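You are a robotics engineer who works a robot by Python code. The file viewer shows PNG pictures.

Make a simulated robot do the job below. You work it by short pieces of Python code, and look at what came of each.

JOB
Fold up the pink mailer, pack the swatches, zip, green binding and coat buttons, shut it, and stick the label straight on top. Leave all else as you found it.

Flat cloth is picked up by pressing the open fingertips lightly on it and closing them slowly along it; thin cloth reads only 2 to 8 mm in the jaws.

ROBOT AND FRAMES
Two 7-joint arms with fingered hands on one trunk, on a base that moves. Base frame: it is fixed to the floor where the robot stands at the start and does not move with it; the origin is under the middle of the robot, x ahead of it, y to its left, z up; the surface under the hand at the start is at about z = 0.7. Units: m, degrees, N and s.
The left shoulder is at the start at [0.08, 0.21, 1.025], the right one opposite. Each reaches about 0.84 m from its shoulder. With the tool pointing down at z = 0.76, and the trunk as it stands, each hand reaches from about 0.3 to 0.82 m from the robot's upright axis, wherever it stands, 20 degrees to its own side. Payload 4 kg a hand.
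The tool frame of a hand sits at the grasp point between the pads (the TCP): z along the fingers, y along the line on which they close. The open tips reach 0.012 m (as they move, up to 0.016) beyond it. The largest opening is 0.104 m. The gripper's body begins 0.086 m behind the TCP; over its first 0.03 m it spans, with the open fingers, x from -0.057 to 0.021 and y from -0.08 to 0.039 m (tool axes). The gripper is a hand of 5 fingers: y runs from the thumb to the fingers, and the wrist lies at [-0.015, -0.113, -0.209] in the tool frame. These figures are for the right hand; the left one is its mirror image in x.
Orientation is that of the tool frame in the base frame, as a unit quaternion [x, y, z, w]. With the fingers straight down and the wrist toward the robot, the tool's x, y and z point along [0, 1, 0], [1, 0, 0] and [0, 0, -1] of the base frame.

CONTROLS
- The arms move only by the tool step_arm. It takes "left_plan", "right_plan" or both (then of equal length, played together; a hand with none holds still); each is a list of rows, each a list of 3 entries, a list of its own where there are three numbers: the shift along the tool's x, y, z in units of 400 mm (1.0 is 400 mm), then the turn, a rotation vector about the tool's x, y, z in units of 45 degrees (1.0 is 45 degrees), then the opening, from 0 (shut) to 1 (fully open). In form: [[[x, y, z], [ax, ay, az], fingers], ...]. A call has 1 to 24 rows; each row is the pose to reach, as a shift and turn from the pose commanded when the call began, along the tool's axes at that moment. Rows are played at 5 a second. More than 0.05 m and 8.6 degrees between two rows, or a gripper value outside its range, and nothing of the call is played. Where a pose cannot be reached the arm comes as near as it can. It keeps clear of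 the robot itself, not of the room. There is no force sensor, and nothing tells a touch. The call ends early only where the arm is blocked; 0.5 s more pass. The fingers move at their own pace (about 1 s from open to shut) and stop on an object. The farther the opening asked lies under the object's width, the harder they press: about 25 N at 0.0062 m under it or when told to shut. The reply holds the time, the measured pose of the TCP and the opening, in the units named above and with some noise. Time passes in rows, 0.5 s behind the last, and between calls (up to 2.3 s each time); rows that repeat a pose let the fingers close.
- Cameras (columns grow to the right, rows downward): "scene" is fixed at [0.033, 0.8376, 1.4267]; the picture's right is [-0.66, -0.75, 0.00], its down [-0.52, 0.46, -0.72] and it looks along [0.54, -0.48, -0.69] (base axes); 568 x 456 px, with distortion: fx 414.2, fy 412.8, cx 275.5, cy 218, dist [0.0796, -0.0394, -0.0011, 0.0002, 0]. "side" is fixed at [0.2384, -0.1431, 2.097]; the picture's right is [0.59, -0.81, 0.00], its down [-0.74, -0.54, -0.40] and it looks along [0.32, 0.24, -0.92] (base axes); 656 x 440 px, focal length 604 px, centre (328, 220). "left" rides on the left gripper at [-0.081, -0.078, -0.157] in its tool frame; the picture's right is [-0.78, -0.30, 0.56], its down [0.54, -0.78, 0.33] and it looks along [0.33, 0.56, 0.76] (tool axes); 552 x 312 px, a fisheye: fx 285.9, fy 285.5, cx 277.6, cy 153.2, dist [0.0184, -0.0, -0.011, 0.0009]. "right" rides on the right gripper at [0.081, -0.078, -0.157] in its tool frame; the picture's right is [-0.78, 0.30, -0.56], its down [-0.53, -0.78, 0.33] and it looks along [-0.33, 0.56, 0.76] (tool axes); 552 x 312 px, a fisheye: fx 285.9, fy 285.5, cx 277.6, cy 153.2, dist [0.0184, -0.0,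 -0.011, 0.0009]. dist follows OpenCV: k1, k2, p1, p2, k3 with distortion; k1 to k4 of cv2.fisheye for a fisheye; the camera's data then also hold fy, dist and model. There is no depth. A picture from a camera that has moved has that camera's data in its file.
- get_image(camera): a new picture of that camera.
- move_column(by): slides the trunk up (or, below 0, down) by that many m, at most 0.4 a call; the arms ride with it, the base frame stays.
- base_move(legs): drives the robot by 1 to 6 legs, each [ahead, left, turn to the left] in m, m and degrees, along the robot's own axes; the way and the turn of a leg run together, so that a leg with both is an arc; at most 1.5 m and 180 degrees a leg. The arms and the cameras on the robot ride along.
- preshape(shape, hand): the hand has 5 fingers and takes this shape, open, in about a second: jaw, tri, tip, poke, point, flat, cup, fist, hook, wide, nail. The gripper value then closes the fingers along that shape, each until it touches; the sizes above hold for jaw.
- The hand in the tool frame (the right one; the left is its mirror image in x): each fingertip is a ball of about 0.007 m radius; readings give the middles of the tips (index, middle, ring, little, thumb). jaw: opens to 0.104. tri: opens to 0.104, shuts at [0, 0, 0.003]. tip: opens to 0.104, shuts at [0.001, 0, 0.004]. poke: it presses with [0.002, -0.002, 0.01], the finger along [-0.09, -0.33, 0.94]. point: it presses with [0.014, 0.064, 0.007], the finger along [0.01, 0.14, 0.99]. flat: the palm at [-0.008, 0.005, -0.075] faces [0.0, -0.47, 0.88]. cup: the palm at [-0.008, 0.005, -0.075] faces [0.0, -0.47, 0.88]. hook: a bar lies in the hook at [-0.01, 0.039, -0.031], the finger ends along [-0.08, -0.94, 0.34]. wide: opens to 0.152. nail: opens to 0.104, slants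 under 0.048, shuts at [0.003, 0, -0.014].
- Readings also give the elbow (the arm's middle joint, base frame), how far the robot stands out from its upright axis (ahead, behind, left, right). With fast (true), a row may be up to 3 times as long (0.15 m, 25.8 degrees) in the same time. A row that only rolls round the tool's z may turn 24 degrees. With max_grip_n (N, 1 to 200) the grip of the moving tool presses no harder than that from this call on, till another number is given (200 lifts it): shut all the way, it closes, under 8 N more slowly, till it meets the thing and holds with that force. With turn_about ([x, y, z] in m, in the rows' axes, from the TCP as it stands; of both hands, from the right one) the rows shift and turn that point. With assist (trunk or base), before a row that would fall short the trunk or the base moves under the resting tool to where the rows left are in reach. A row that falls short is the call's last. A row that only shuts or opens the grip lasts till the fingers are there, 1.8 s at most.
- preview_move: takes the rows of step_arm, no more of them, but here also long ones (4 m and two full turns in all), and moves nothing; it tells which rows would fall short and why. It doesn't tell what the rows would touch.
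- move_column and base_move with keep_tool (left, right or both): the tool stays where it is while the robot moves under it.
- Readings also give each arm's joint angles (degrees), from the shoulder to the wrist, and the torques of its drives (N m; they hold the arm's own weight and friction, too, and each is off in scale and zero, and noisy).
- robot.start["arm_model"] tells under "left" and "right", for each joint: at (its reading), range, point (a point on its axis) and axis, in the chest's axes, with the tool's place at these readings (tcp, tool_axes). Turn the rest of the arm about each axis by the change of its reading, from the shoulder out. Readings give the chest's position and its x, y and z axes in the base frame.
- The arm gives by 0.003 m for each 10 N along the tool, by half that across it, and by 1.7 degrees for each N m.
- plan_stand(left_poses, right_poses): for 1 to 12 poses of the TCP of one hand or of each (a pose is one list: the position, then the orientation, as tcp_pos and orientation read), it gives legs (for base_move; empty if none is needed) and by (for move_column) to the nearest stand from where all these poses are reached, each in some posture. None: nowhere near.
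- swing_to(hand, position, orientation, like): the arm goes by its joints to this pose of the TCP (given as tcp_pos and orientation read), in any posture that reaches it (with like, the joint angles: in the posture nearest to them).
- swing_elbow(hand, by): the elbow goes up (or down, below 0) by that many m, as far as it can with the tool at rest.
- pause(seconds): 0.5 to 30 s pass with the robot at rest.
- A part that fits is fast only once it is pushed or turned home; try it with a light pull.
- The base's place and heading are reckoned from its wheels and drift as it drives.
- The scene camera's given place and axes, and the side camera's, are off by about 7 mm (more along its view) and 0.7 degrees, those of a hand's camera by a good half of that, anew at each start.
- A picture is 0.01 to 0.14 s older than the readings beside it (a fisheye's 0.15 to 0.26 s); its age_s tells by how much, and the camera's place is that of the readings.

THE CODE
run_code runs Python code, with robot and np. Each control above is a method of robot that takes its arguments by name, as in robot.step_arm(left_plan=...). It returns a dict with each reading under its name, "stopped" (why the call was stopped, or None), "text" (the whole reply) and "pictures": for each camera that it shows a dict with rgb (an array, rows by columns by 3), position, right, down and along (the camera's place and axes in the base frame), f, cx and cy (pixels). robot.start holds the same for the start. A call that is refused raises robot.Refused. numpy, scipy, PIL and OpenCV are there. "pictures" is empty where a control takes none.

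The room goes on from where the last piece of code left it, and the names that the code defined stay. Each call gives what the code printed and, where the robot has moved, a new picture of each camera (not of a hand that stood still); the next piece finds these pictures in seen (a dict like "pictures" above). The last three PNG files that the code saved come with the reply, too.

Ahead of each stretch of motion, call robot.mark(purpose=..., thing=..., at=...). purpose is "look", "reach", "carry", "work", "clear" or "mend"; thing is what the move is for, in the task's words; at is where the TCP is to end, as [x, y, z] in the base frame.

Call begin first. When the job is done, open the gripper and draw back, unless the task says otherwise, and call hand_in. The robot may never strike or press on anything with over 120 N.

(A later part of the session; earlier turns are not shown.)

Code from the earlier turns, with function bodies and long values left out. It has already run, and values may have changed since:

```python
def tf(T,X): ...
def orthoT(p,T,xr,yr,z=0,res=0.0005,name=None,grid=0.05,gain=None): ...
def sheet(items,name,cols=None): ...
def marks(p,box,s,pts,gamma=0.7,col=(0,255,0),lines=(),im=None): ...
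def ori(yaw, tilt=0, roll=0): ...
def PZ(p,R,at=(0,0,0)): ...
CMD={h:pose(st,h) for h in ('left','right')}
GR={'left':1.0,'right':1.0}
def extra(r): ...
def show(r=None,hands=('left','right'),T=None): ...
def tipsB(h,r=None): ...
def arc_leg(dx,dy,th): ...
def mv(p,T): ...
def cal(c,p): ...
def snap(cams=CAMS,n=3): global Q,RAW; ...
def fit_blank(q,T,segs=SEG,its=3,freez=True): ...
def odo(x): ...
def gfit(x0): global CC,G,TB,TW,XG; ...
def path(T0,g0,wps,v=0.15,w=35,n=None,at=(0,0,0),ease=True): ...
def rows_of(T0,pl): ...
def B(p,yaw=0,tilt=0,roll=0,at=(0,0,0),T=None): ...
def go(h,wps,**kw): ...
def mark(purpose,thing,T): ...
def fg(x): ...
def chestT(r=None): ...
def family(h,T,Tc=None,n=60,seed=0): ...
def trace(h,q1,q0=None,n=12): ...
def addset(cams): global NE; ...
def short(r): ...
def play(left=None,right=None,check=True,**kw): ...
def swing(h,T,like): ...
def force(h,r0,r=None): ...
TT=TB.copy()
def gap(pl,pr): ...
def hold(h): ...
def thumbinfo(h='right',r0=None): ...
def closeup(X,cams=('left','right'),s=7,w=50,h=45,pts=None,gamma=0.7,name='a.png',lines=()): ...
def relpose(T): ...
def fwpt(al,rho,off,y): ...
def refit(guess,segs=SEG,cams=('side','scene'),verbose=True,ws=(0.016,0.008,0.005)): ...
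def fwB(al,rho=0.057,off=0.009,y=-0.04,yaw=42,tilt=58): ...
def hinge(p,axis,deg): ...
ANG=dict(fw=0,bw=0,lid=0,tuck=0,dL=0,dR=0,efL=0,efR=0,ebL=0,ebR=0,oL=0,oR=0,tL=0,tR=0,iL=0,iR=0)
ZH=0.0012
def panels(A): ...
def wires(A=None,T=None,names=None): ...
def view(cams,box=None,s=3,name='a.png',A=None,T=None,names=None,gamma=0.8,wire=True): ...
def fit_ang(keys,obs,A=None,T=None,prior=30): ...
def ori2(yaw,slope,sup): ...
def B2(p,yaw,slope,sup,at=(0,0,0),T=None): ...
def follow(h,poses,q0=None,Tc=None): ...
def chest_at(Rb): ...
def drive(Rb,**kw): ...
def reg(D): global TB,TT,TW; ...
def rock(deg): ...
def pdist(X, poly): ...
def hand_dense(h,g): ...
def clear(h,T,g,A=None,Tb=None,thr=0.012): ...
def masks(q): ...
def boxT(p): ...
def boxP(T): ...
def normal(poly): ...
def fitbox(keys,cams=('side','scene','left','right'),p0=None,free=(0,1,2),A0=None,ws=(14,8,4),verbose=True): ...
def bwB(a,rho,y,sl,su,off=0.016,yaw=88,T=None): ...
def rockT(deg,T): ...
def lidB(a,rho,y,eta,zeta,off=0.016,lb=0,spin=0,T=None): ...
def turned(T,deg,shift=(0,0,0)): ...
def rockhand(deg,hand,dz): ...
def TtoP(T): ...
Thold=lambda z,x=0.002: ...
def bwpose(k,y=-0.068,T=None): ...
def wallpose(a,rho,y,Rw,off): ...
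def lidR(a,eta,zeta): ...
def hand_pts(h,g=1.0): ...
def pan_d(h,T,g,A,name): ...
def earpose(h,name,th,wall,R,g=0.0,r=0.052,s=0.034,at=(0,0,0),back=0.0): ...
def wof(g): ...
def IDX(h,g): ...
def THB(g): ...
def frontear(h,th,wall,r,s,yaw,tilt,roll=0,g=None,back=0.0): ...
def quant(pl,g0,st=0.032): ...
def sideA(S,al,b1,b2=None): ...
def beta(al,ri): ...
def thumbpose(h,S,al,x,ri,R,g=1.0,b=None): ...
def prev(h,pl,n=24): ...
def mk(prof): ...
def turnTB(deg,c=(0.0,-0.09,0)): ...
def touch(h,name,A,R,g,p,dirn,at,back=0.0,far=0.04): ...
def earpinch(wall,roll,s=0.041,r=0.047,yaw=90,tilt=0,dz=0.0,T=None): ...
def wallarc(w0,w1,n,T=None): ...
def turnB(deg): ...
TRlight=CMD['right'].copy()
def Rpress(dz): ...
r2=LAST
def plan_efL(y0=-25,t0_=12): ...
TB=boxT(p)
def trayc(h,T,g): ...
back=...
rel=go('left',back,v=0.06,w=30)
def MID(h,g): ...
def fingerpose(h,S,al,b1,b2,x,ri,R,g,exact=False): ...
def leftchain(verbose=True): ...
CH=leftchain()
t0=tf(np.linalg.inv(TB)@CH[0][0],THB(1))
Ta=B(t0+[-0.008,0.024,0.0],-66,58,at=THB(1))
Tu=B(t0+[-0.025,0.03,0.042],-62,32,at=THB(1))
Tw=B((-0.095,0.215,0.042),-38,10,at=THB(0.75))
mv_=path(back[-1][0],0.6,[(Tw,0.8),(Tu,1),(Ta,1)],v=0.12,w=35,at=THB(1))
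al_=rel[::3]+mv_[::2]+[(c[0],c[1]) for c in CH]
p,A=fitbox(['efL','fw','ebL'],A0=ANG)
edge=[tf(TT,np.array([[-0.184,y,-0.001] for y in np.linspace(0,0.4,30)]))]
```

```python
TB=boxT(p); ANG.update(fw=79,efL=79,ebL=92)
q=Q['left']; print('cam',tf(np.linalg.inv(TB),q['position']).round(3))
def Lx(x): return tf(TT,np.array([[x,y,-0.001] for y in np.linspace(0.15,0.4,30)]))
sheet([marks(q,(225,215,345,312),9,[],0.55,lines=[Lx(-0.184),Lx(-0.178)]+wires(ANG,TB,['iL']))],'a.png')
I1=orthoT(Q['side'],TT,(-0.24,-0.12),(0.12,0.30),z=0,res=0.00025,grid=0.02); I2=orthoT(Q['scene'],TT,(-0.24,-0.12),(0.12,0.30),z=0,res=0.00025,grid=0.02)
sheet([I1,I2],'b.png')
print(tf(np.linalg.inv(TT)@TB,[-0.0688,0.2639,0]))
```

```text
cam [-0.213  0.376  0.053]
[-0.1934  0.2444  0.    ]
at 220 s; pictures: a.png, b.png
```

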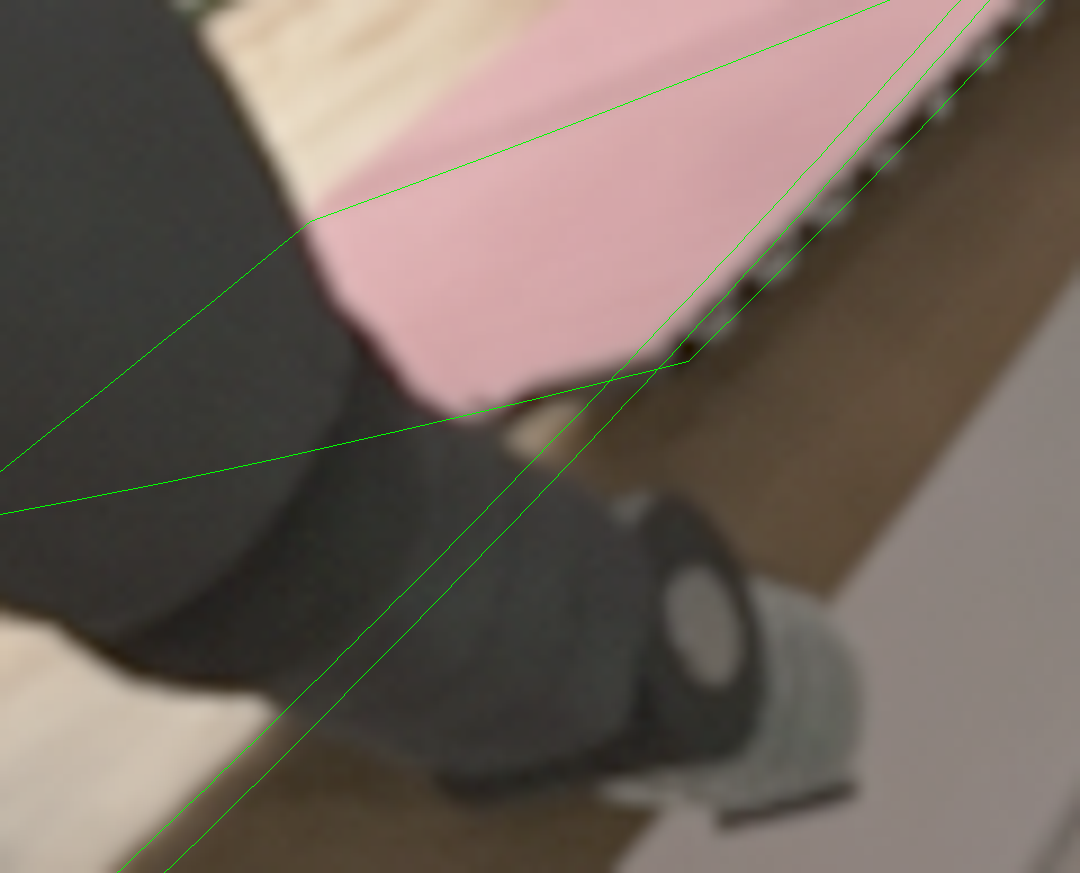

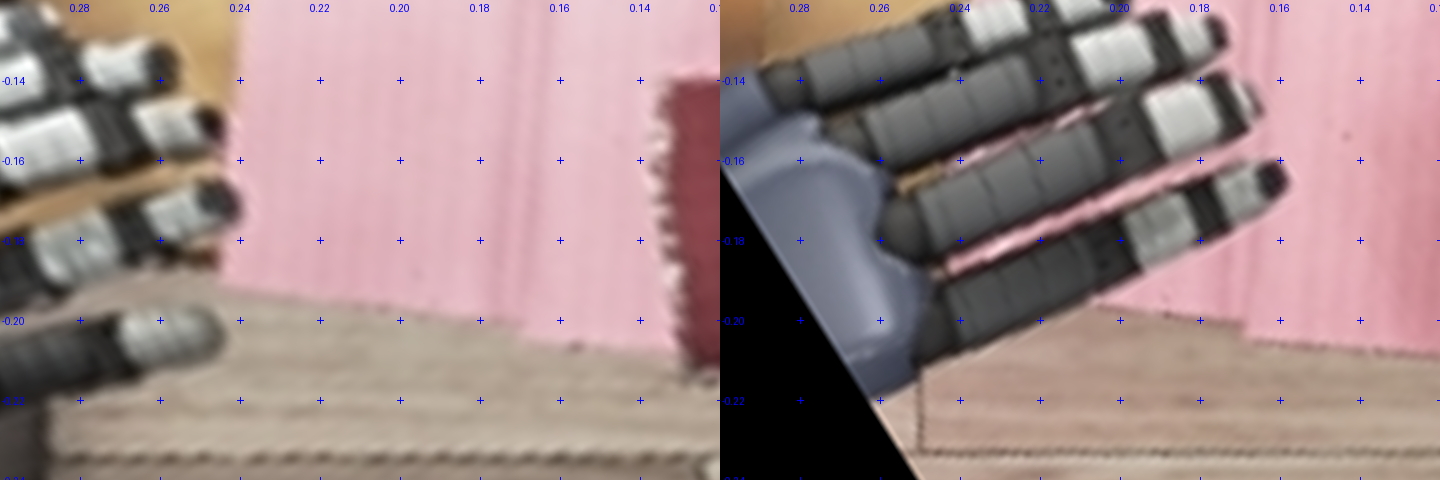

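```python
i1=IDX('left',1); Al=dict(ANG,bw=87)
Tf,nm=touch('left','dL',Al,ori(-66,48),1,(0.085,0.148,0.135),(-1,0,0),i1,back=0.005); pf=tf(np.linalg.inv(TB)@Tf,i1); print(pf,nm,clear('left',Tf,1,Al),trayc('left',Tf,1))
wp=[(B((-0.035,0.215,0.115),-66,54,at=i1),1),(B((0.04,0.192,0.132),-66,50,at=i1),1),(B((pf[0]-0.002,0.182,0.135),-66,48,at=i1),1),(Tf,1)]
pl=go('left',wp,v=0.13,at=i1)
for T,g in pl: print(tf(np.linalg.inv(TB)@T,i1).round(3),clear('left',T,g,Al,thr=0.012),trayc('left',T,g))
Pv=tuple(tf(np.linalg.inv(TB),CMD['right'][:3,3])*[1,1,0])
T1=Tf.copy(); T1[:3,3]+=TB[:3,:3]@np.array([-0.005-0.008-0.0235,-0.004,0]); pp=path(Tf,1,[(T1,1)],n=5)
print(prev('left',pl+pp))
```

```text
[0.1073 0.148  0.135 ] 0-7 {'dL': (5, '0-7')} 69
[-0.048  0.219  0.098] {'iL': (8, '4'), 'table': (2, '4')} 36
[-0.039  0.216  0.112] {'table': (9, '4')} 27
[-0.025  0.212  0.12 ] {} 19
[-0.006  0.205  0.125] {} 20
[0.018 0.198 0.13 ] {} 30
[0.042 0.192 0.132] {} 38
[0.068 0.187 0.134] {} 44
[0.092 0.184 0.135] {'dL': (12, '0')} 48
[0.105 0.182 0.135] {} 51
[0.109 0.169 0.135] {} 61
[0.107 0.148 0.135] {'dL': (5, '0-7')} 69
every row is in reach
at 222 s; pictures: scene, side
```

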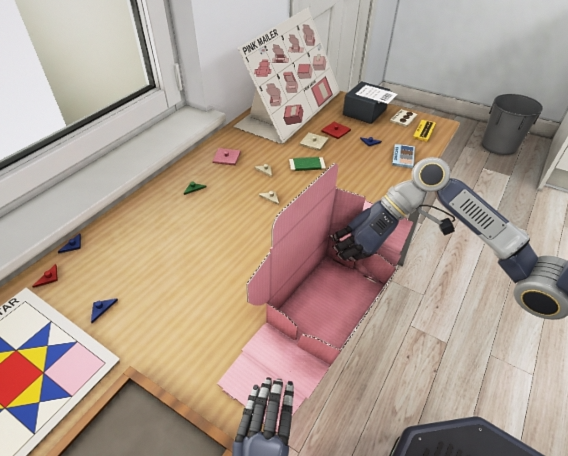

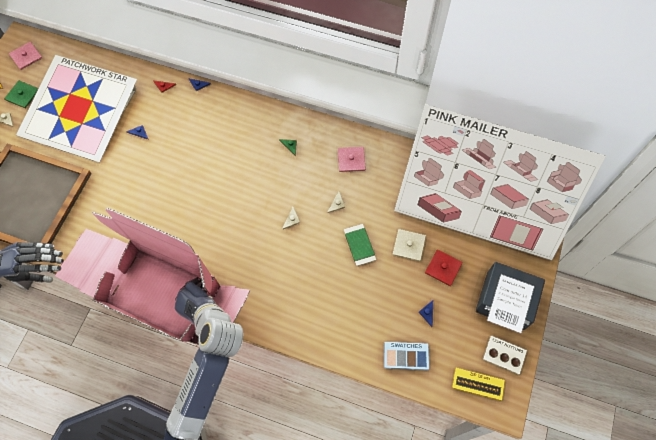

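```python
wp[0]=(B((-0.05,0.222,0.120),-66,53,at=i1),1); wp[1]=(B((0.04,0.192,0.136),-66,48,at=i1),1)
pl=go('left',wp,v=0.13,at=i1); print([clear('left',T,g,Al,thr=0.005) for T,g in pl],min(trayc('left',T,g) for T,g in pl))
mark('mend','pink mailer, swung out so that its left side wall overhangs',T1)
pr=go('right',[(TRlight,0)],n=4)
play(left=pl+pp,right=pr); show()
snap(); p,A=fitbox(['bw','lid','dL'],A0=Al,p0=boxP(turnB(5))); print(boxP(TB), tf(np.linalg.inv(TT)@boxT(p),[-0.0688,0.2639,0]))
view(['side','scene'],s=2.6,name='a.png',A=A,T=boxT(p))
```

```text
[{}, {}, {}, {}, {}, {}, {}, {}, {}, {}, {'dL': (5, '0-7')}] 23
t 225.8 stopped None ["left joints allow a turn about the tool's z of: [100.0, -90.0]", "right joints allow a turn about the tool's z of: [360.0, -210.0]"]
  left tcp [0.0605 0.1854 0.0942] err mm [1.2 0.8 1. ] deg 0.2 w 0.0949 q [ 62  48 -78  67 135 -64 -95] tau [-0.8 10.9  4.5  4.9  1.2 -0.2  0. ]
  right tcp [ 0.0293 -0.1091  0.0464] err mm [-0.4  0.6 -0.6] deg 0.2 w 0.0 q [ 20  19 -17  98  46 -88 -98] tau [-0.3  8.5  1.2  4.7  0.7  0.6  0. ]
pose [-0.1601 -0.0287  0.4773  0.      0.      0.    ] {'bw': (84.8, 30), 'lid': (4.3, 24), 'dL': (2.3, 63)} n {'side': 184, 'scene': 164, 'left': 88, 'right': 66} med 0.79
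[-0.1464 -0.0242 -4.6965  0.      0.      0.    ] [-0.2311  0.2347  0.    ]
at 227 s; pictures: scene, right, left, side, a.png
```

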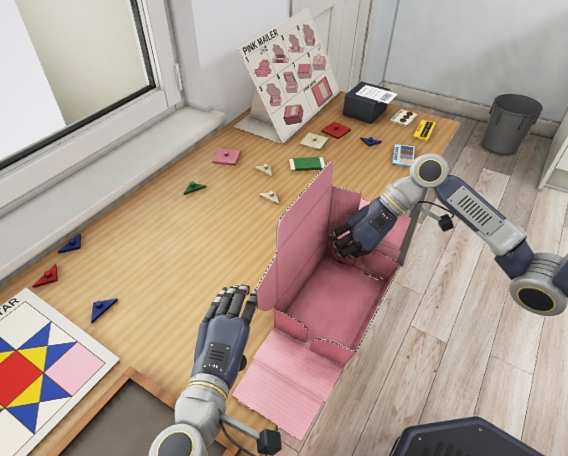

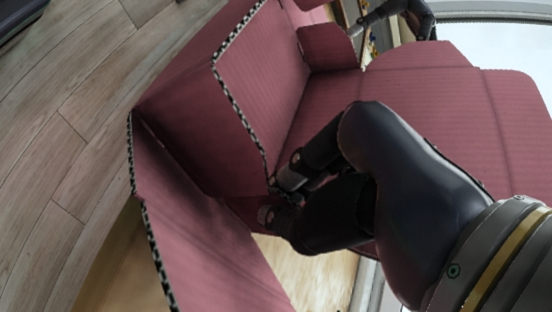

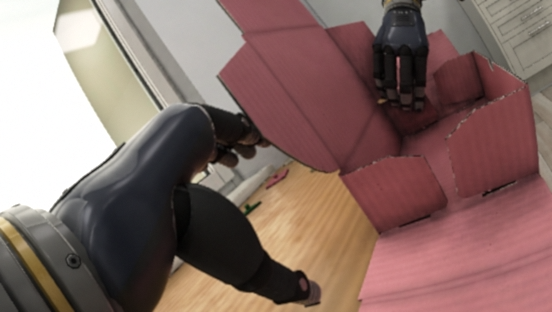

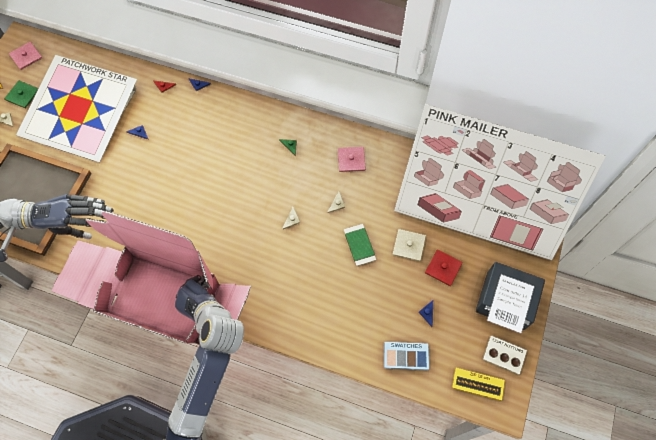

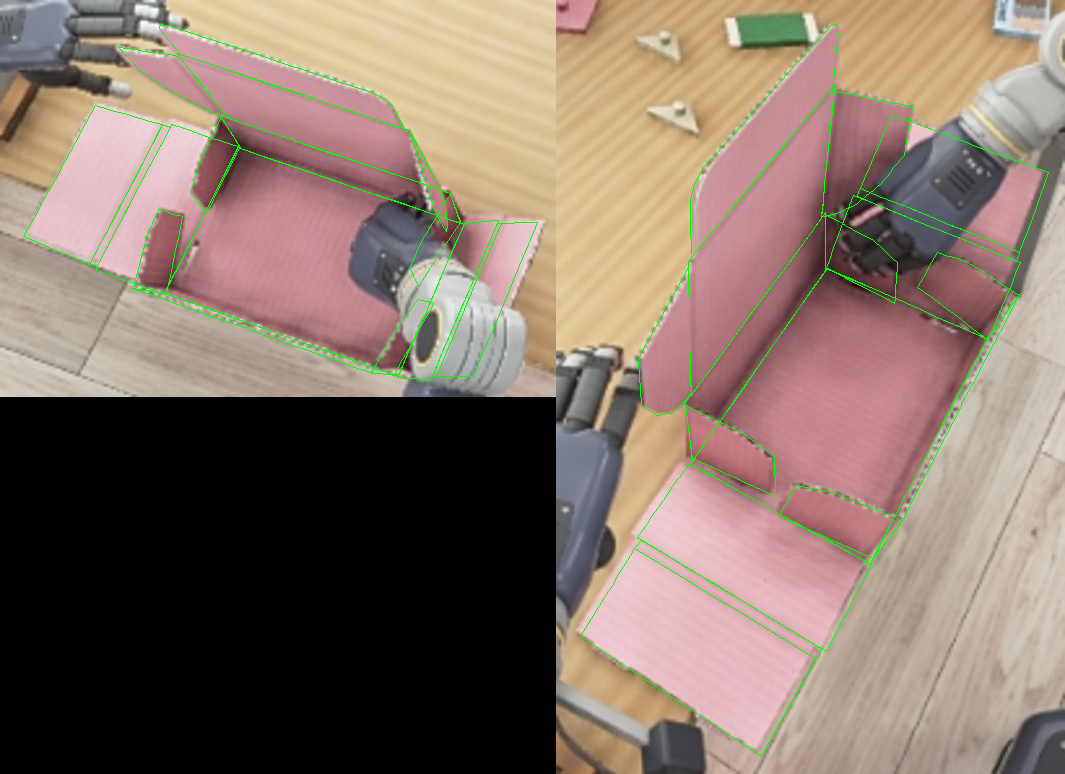

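```python
p,A=fitbox(['bw'],A0=dict(Al,lid=1),p0=p+np.array([0.002,0,0,0,0,0])); TB=boxT(p)
T,A,nm=thumbpose('left','L',0,-0.052,0.061,ori(-64,58)); t0=tf(np.linalg.inv(TB)@T,THB(1)); TL0=T
wp=[(B((0.095,0.185,0.135),-66,48,at=i1),1),(B((0.03,0.205,0.133),-65,49,at=i1),1),(B(t0+[-0.006,0.032,0.04],-64,55,at=THB(1)),1),(B(t0+[-0.006,0.03,0.003],-64,58,at=THB(1)),1),(TL0,1)]
pl=go('left',wp,v=0.12,at=THB(1)); print([clear('left',x,g,Al,thr=0.005) for x,g in pl],min(trayc('left',x,g) for x,g in pl))
mark('reach','left side wall of the pink mailer',TL0)
pr=go('right',[(Rpress(0.0085),0)],n=4)
play(left=pl,right=[(CMD['right'],0)]*3+pr); show(); print(force('right',r2))
snap(); p,A=fitbox(['bw'],A0=ANG); print(boxP(TB))
view(['side','scene'],s=2.6,name='a.png',A=A,T=boxT(p)); view(['left'],box=[(0,0,552,312)],s=2,name='b.png',A=A,T=boxT(p))
```

```text
pose [-0.1593 -0.0289  0.6765  0.      0.      0.    ] {'bw': (87.4, 30)} n {'side': 182, 'scene': 160, 'left': 89, 'right': 66} med 0.92
[{}, {}, {}, {}, {}, {}, {}, {}, {}, {}, {}, {}, {'iL': (0, '5')}] 32
t 230.5 stopped None ["left joints allow a turn about the tool's z of: [100.0, -20.0]", "right joints allow a turn about the tool's z of: [130.0, -210.0]"]
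  left tcp [-0.0405  0.2283  0.0282] err mm [-1.7  0.3  1.3] deg 0.4 w 0.0949 q [ 105   36 -107   77  140  -72 -114] tau [-0.8  5.   3.5  5.6  1.1 -0.5  0. ]
  right tcp [ 0.0285 -0.1067  0.0404] err mm [0.4 0.7 6.9] deg 0.8 w 0.0 q [  20   18  -17   98   46  -87 -100] tau [-0.5  3.1  0.1  0.  -0.5 -0.9  0.2]
[ -0.2   1.3 -12.2]
pose [-0.1576 -0.0281  0.6947  0.      0.      0.    ] {'bw': (91.1, 28)} n {'side': 171, 'scene': 149, 'left': 146, 'right': 71} med 0.59
[-0.1593 -0.0289  0.6765  0.      0.      0.    ]
at 232 s; pictures: scene, right, left, side, a.png, b.png
```

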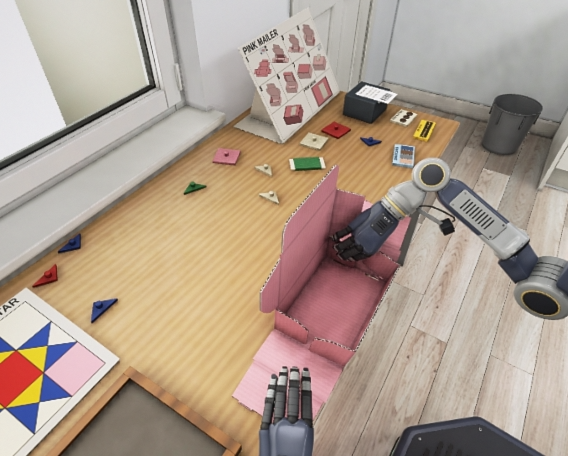

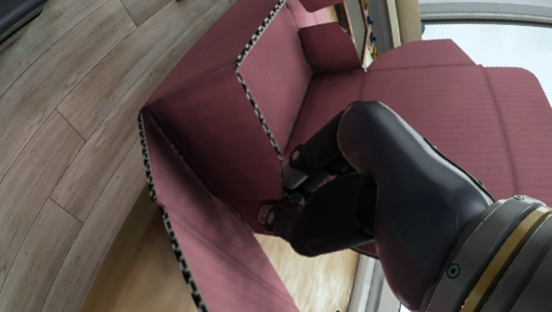

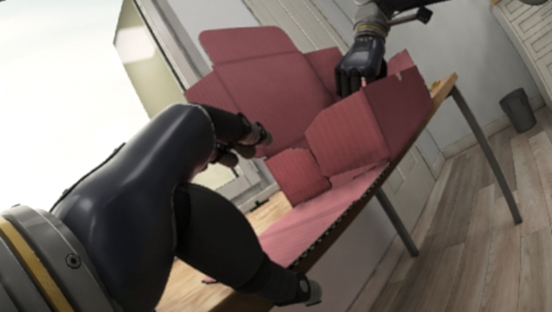

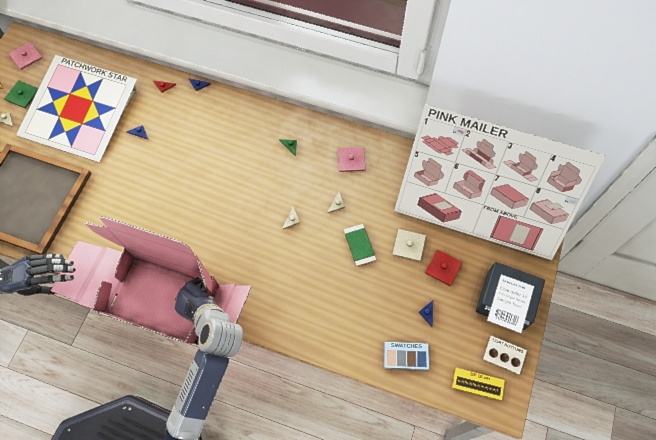

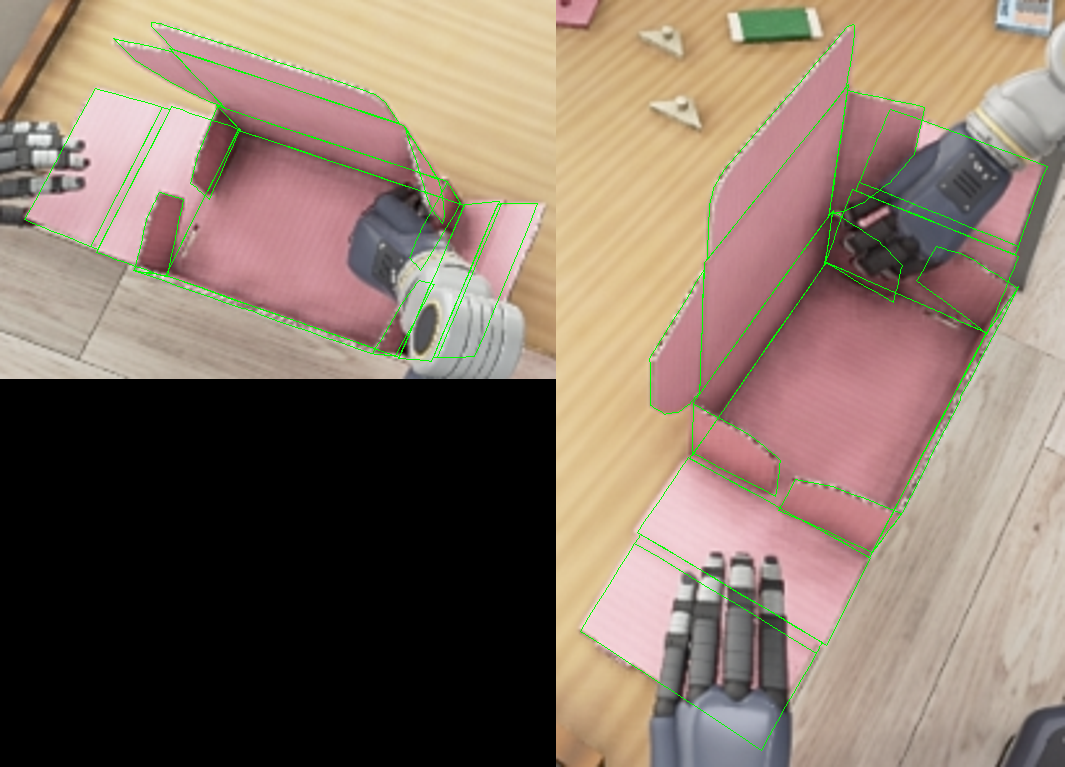

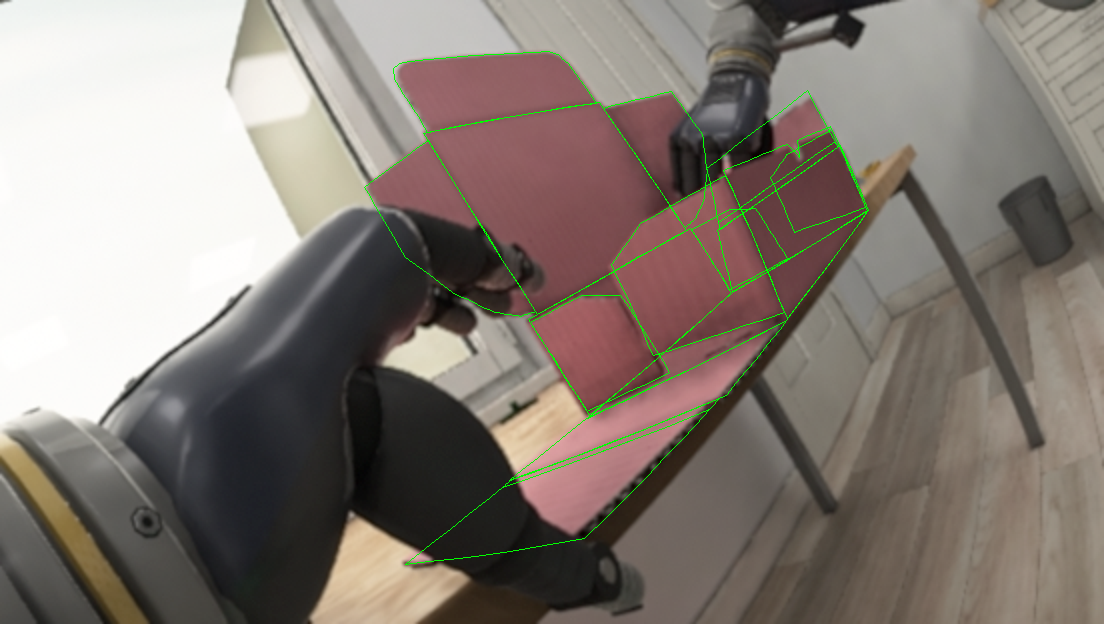

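```python
TB=boxT(p); ANG.update(bw=91)
W1=[thumbpose('left','L',al,x,ri,ori(yaw,tilt),g)[0:1]+(g,) for al,x,ri,yaw,tilt,g in [(11,-0.048,0.059,-65,54,1),(27,-0.040,0.055,-67,45,1),(47,-0.032,0.051,-69,34,0.9)]]
pl=go('left',W1,v=0.07,w=25,at=THB(1))
mark('work','left side wall of the pink mailer',B((-0.004,0.11,0.03)))
play(left=quant(pl,1.0)); show(); print(force('right',r2))
snap(); A0=sideA('L',47,14); p,A=fitbox(['oL','iL'],A0=A0,free=(0,1,2,4)); print(boxP(TB))
view(['side','scene'],s=2.6,name='a.png',A=A,T=boxT(p)); view(['left'],box=[(0,0,552,312)],s=2,name='b.png',A=A,T=boxT(p))
```

```text
t 235.3 stopped None ["left joints allow a turn about the tool's z of: [160.0, -40.0]"]
  left tcp [-0.0157  0.1434  0.1398] err mm [ 0.4  1.3 -1.5] deg 0.2 w 0.0959 q [  79   67 -101  107  127  -36  -69] tau [-0.2  7.9  5.2  3.9  0.8  0.6  0. ]
  right tcp [ 0.0266 -0.1078  0.0405] err mm [0.3 0.4 7. ] deg 0.8 w 0.0 q [  20   18  -17   98   46  -87 -100] tau [-0.6  2.3  0.  -0.4 -0.6 -1.1  0.2]
[ -0.8   1.6 -13.3]
pose [-0.155  -0.0279 -1.0142  0.      0.2209  0.    ] {'oL': (53.0, 20), 'iL': (7.2, 39)} n {'side': 140, 'scene': 143, 'left': 98, 'right': 62} med 0.72
[-0.1576 -0.0281  0.6947  0.      0.      0.    ]
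at 235 s; pictures: scene, left, side, a.png, b.png
```

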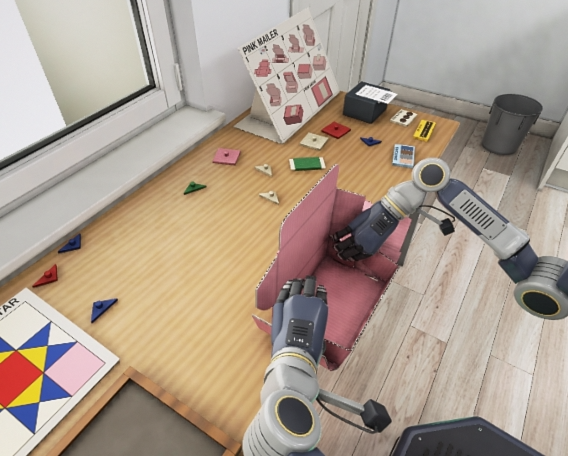

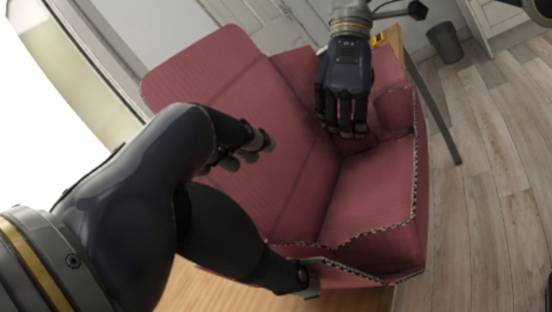

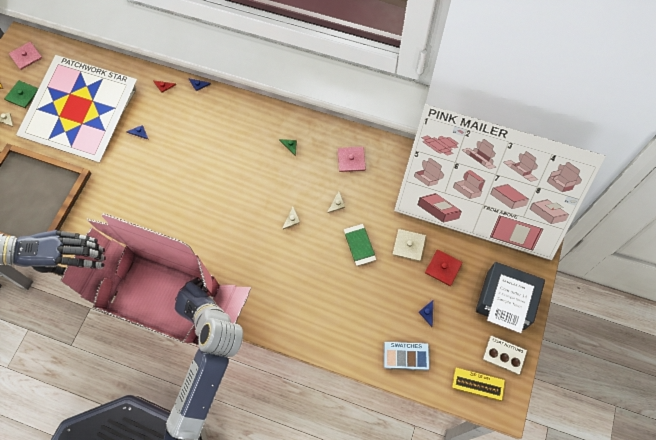

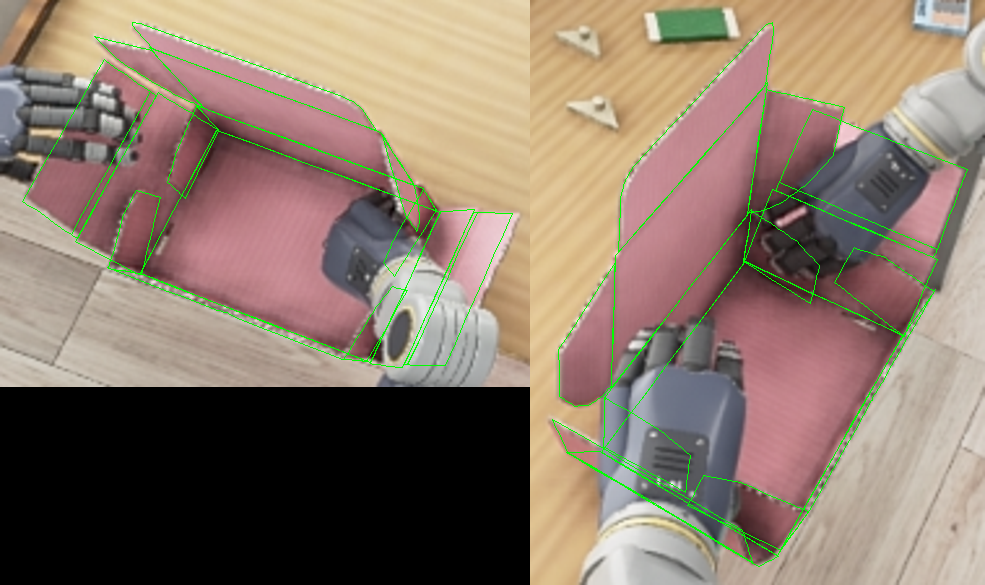

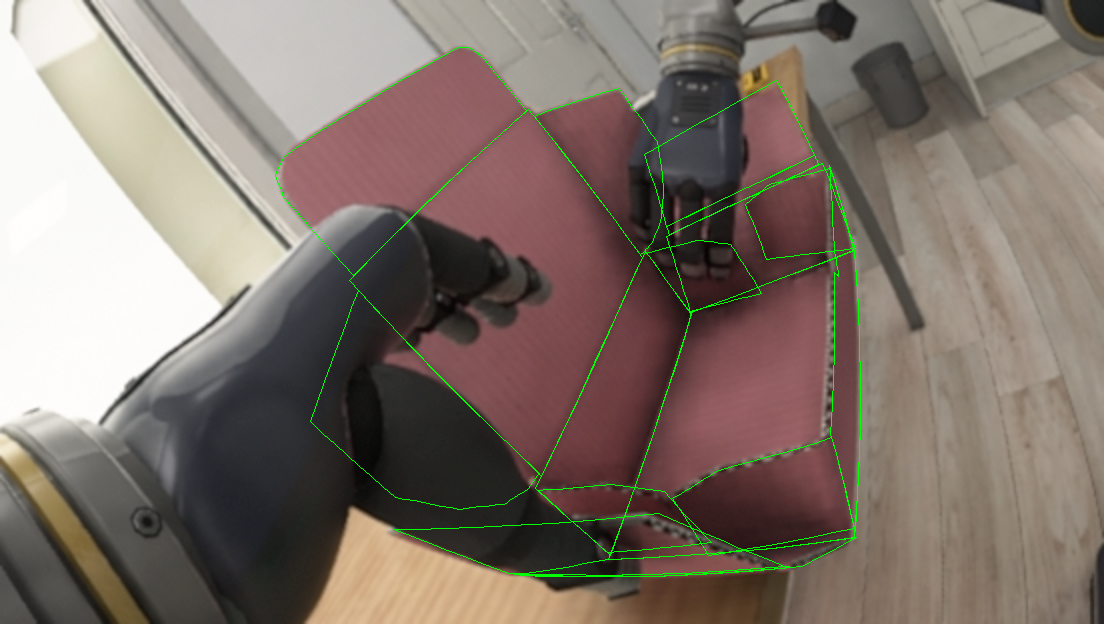

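```python
p[4]=0; TB=boxT(p); ANG.update(bw=88.5,efL=88)
TRmid=TRlight.copy(); TRmid[:3,3]+=TB[:3,:3]@np.array([-0.0012,0,-0.0015])
W2=[thumbpose('left','L',al,x,ri,ori(yaw,tilt),g,b)[0:1]+(g,) for al,b,x,ri,yaw,tilt,g in [(72,13,-0.030,0.048,-71,25,0.8),(88,17,-0.029,0.046,-73,18,0.7),(89,31,-0.028,0.042,-74,13,0.62),(89,44,-0.027,0.037,-74,10,0.5)]]
pl=go('left',W2,v=0.055,w=25,at=THB(0.7)); print(len(pl))
play(left=quant(pl,GR['left']),right=go('right',[(TRmid,0)],n=2)); show(); print(force('right',r2))
snap(); A0=sideA('L',89,44); p,A=fitbox(['bw'],A0=A0); print(boxP(TB))
view(['side','scene'],s=2.6,name='a.png',A=A,T=boxT(p)); view(['left'],box=[(0,0,552,312)],s=2,name='b.png',A=A,T=boxT(p)); view(['right'],box=[(180,0,460,140)],s=4,name='c.png',A=A,T=boxT(p))
```

```text
13
t 238.3 stopped None ["left joints allow a turn about the tool's z of: [160.0, 0.0]", "right joints allow a turn about the tool's z of: [360.0, -210.0]"]
  left tcp [-0.0191  0.0435  0.0992] err mm [-1.2  0.   2.7] deg 0.2 w 0.0646 q [  39   97 -115  102  116  -19  -30] tau [-2.3 10.4  5.9  0.7  0.1  1.8  0.1]
  right tcp [ 0.0301 -0.1098  0.0446] err mm [ 0.1 -2.2 -0.9] deg 0.5 w 0.0 q [ 21  19 -18  98  46 -88 -98] tau [-3.1  6.9 -0.8  5.2  2.1 -0.1  0.1]
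[-2.8  6.3  1.9]
pose [-0.1662 -0.0582  5.2788  0.      0.      0.    ] {'bw': (88.6, 16)} n {'side': 134, 'scene': 108, 'left': 74, 'right': 40} med 0.71
[-0.155  -0.0279 -1.0142  0.      0.      0.    ]
at 240 s; pictures: scene, right, left, side, a.png, b.png, c.png
```

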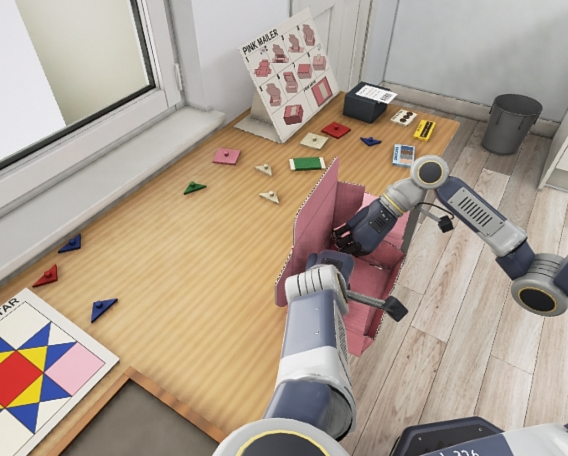

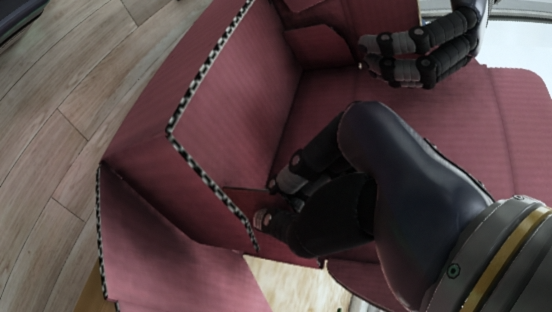

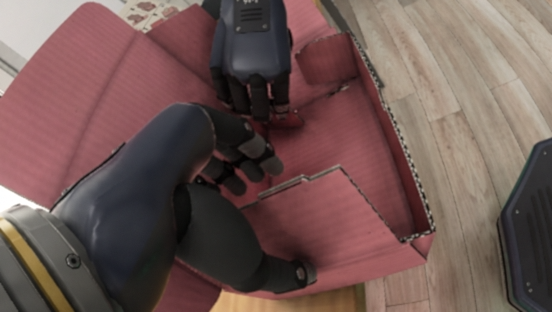

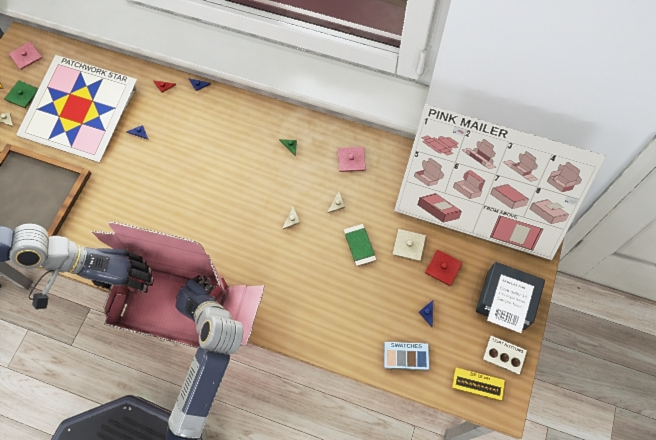

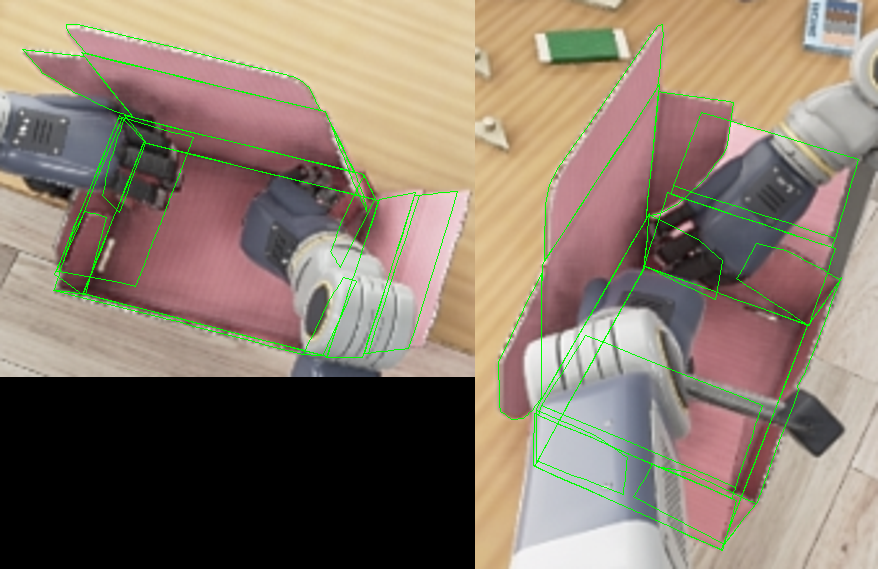

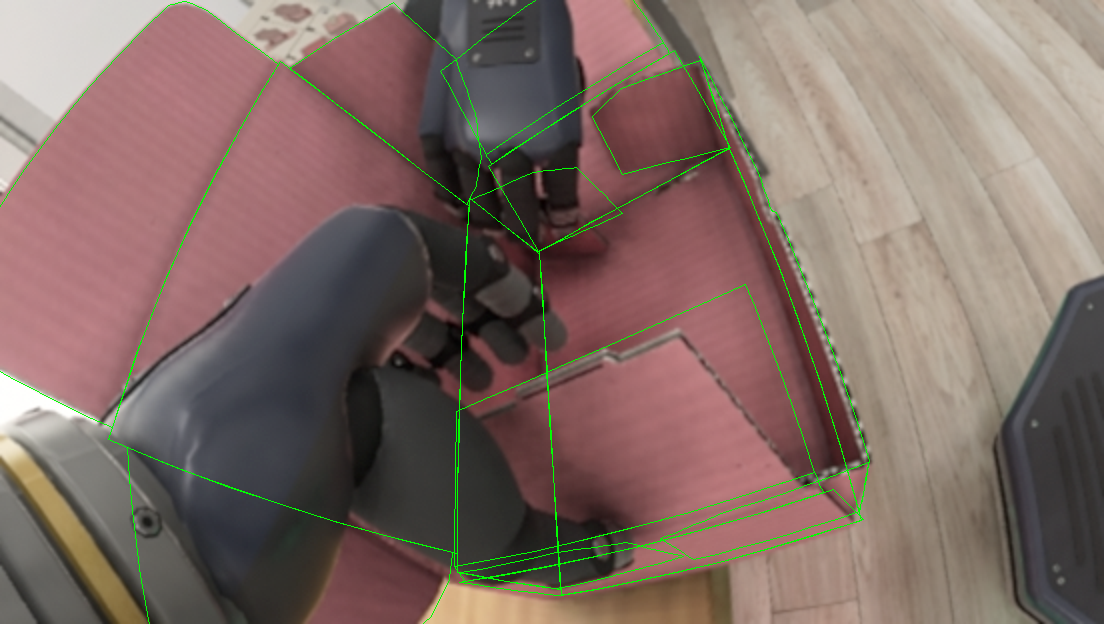

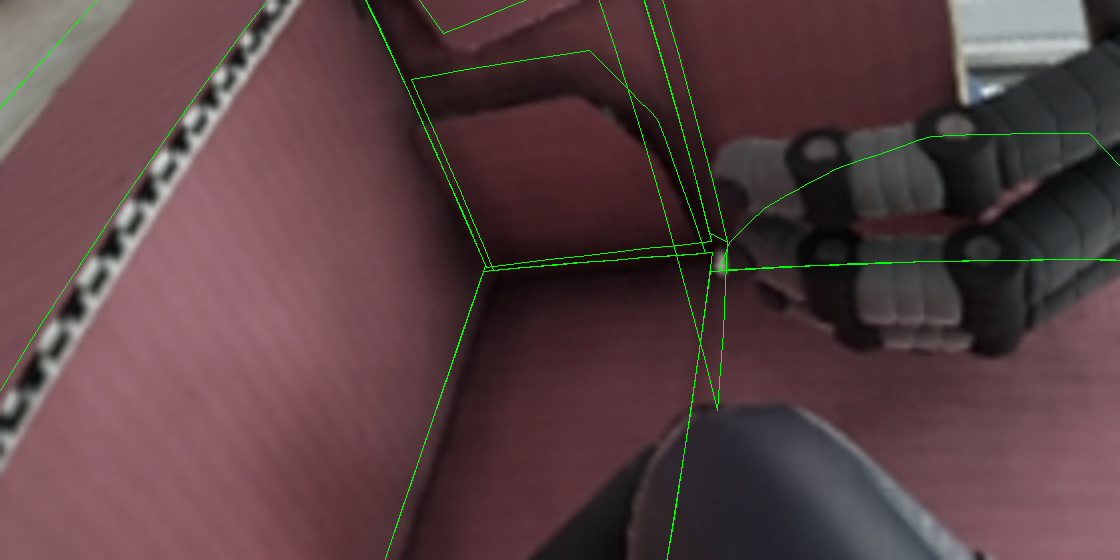

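```python
TB=boxT(p); ANG.update(bw=88.6)
o=[('left','iL',1,None,np.array([341,167.])),('left','iL',0,None,np.array([403,240.])),('left','iL',1,2,np.array([245,208.])),('left','oL',1,None,np.array([412,245.])),
('right','ebL',1,None,np.array([180+412/4,128/4])),('right','ebL',2,None,np.array([180+578/4,96/4])),('right','efL',1,None,np.array([180+460/4,52/4])),('left','ebR',1,None,np.array([303,126.])),('left','fw',5,None,np.array([433,231.]))]
A1=fit_ang(['oL','tL','iL','ebL','efL','ebR','fw'],o,dict(sideA('L',92,18),ebL=110,efL=100,ebR=120)); A=dict(ANG,**A1)
print(tipsB('left'),tipsB('right'))
view(['left'],box=[(150,60,460,312)],s=3.5,name='b.png',A=A,gamma=0.6); view(['side'],box=[(80,200,280,360)],s=5,name='a.png',A=A)
```

```text
{'oL': np.float64(89.9), 'tL': np.float64(13.1), 'iL': np.float64(2.0), 'ebL': np.float64(107.5), 'efL': np.float64(91.6), 'ebR': np.float64(123.9), 'fw': np.float64(78.9)} [10.  -2.1  4.3 -1.1  0.8  3.7 -2.5 -4.2 -0.9  0.5  0.1 -5.5 -3.1  3.4  1.4  1.5 -1.3]
[[-0.0006  0.042   0.1014]
 [ 0.017   0.0412  0.1015]
 [ 0.0334  0.0478  0.1037]
 [ 0.0463  0.0516  0.1164]
 [-0.0094  0.1185  0.0874]] [[ 0.0285 -0.0828  0.0384]
 [ 0.0403 -0.0872  0.0502]
 [ 0.0531 -0.0886  0.0586]
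 [ 0.0617 -0.0836  0.0776]
 [ 0.0317 -0.0966  0.0399]]
at 240 s; pictures: b.png, a.png
```

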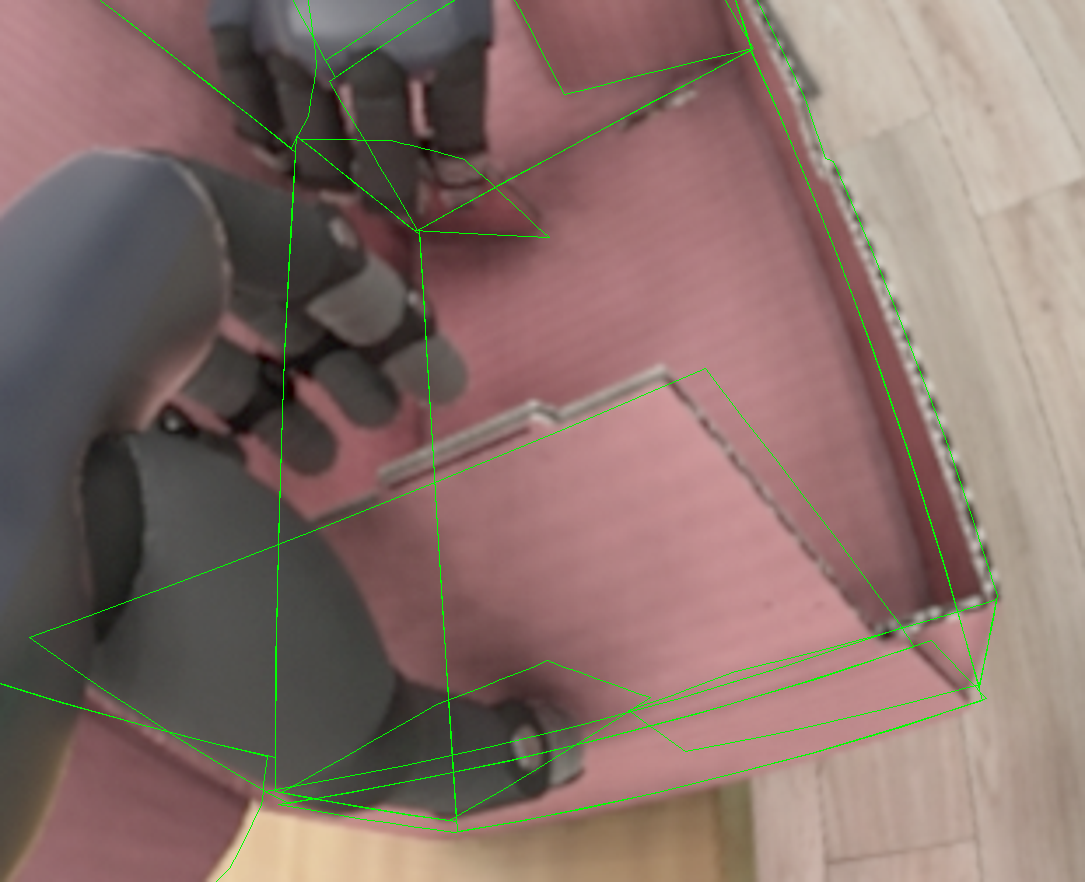

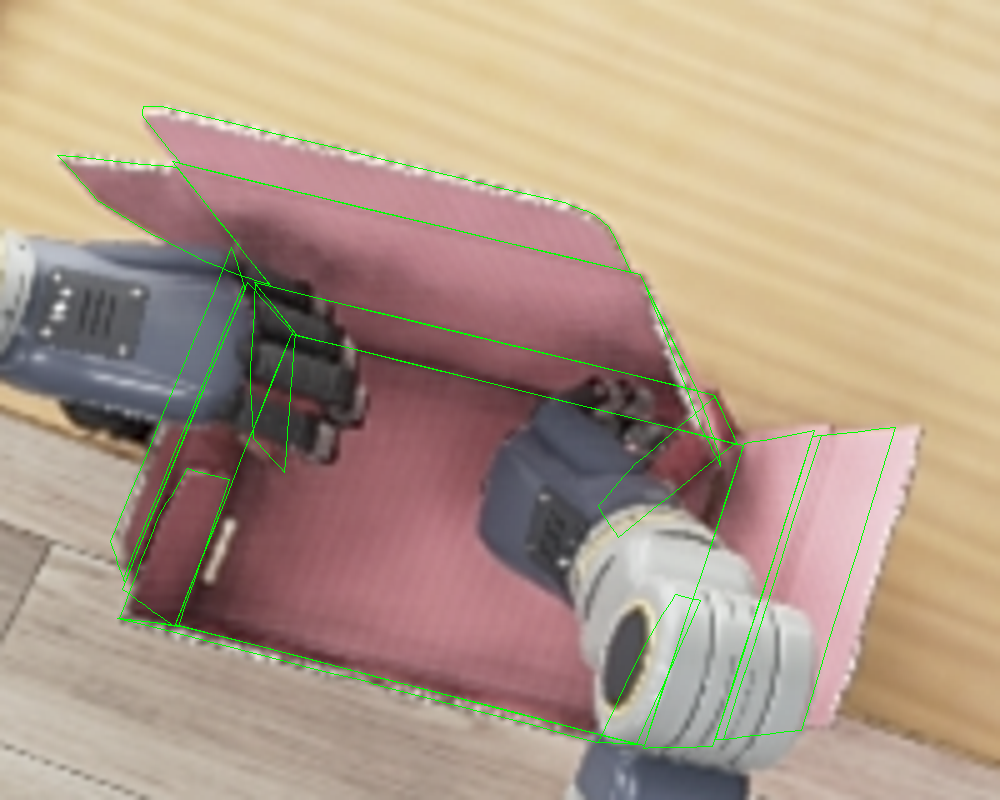

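```python
ANG.update(oL=90,tL=8,iL=9,ebL=100,efL=92,ebR=120,fw=79,oR=47)
Pv=tuple(tf(np.linalg.inv(TB),CMD['right'][:3,3])*[1,1,0]); print(Pv)
Dy=np.eye(4)
pl=[];pr=[]
for u in (0.15,0.4,0.68,0.9,1.0):
    D=turnB(-7.5*u)@np.linalg.inv(TB); pl.append((D@CMD['left'],GR['left'])); T=CMD['right'].copy(); T[:3,3]+=TB[:3,:3]@np.array([0,-0.011*u,0]); pr.append((T,0))
off=TB[:3,:3]@np.array([0,-0.017,0]); TRlight[:3,3]+=off
mark('mend','pink mailer, swung back onto the table',pl[-1][0])
play(left=pl,right=pr+path(pr[-1][0],0,[(Rpress(0.0085),0)],n=3)); show(); print(force('right',r2))
snap(); p,A=fitbox(['bw'],A0=dict(ANG,bw=91,ebR=100),p0=boxP(turnB(-7.5))); print(boxP(TB))
view(['side','scene'],s=2.6,name='a.png',A=A,T=boxT(p)); view(['left'],box=[(0,0,552,312)],s=2,name='b.png',A=A,T=boxT(p))
```

```text
(np.float64(0.031937524980965304), np.float64(-0.08100357683487572), np.float64(0.0))
t 241.9 stopped None ["left joints allow a turn about the tool's z of: [150.0, -20.0]", "right joints allow a turn about the tool's z of: [360.0, -210.0]"]
  left tcp [0.0202 0.078  0.0965] err mm [-1.3  0.9 -0. ] deg 0.4 w 0.0545 q [  40   89 -107   92  122  -34  -47] tau [-1.6 11.5  7.1  1.2  0.6  1.5  0. ]
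  right tcp [ 0.0301 -0.098   0.0411] err mm [1.2 0.1 7.6] deg 0.7 w 0.0 q [  23   18  -16   97   47  -89 -102] tau [-1.2  2.5 -0.5 -0.5 -0.5 -1.   0.3]
[  0.4   2.7 -14. ]
pose [-0.1567 -0.0625 -0.588   0.      0.      0.    ] {'bw': (88.9, 16)} n {'side': 126, 'scene': 110, 'left': 67, 'right': 44} med 0.77
[-0.1662 -0.0582  5.2788  0.      0.      0.    ]
at 242 s; pictures: scene, right, left, side, a.png, b.png
```

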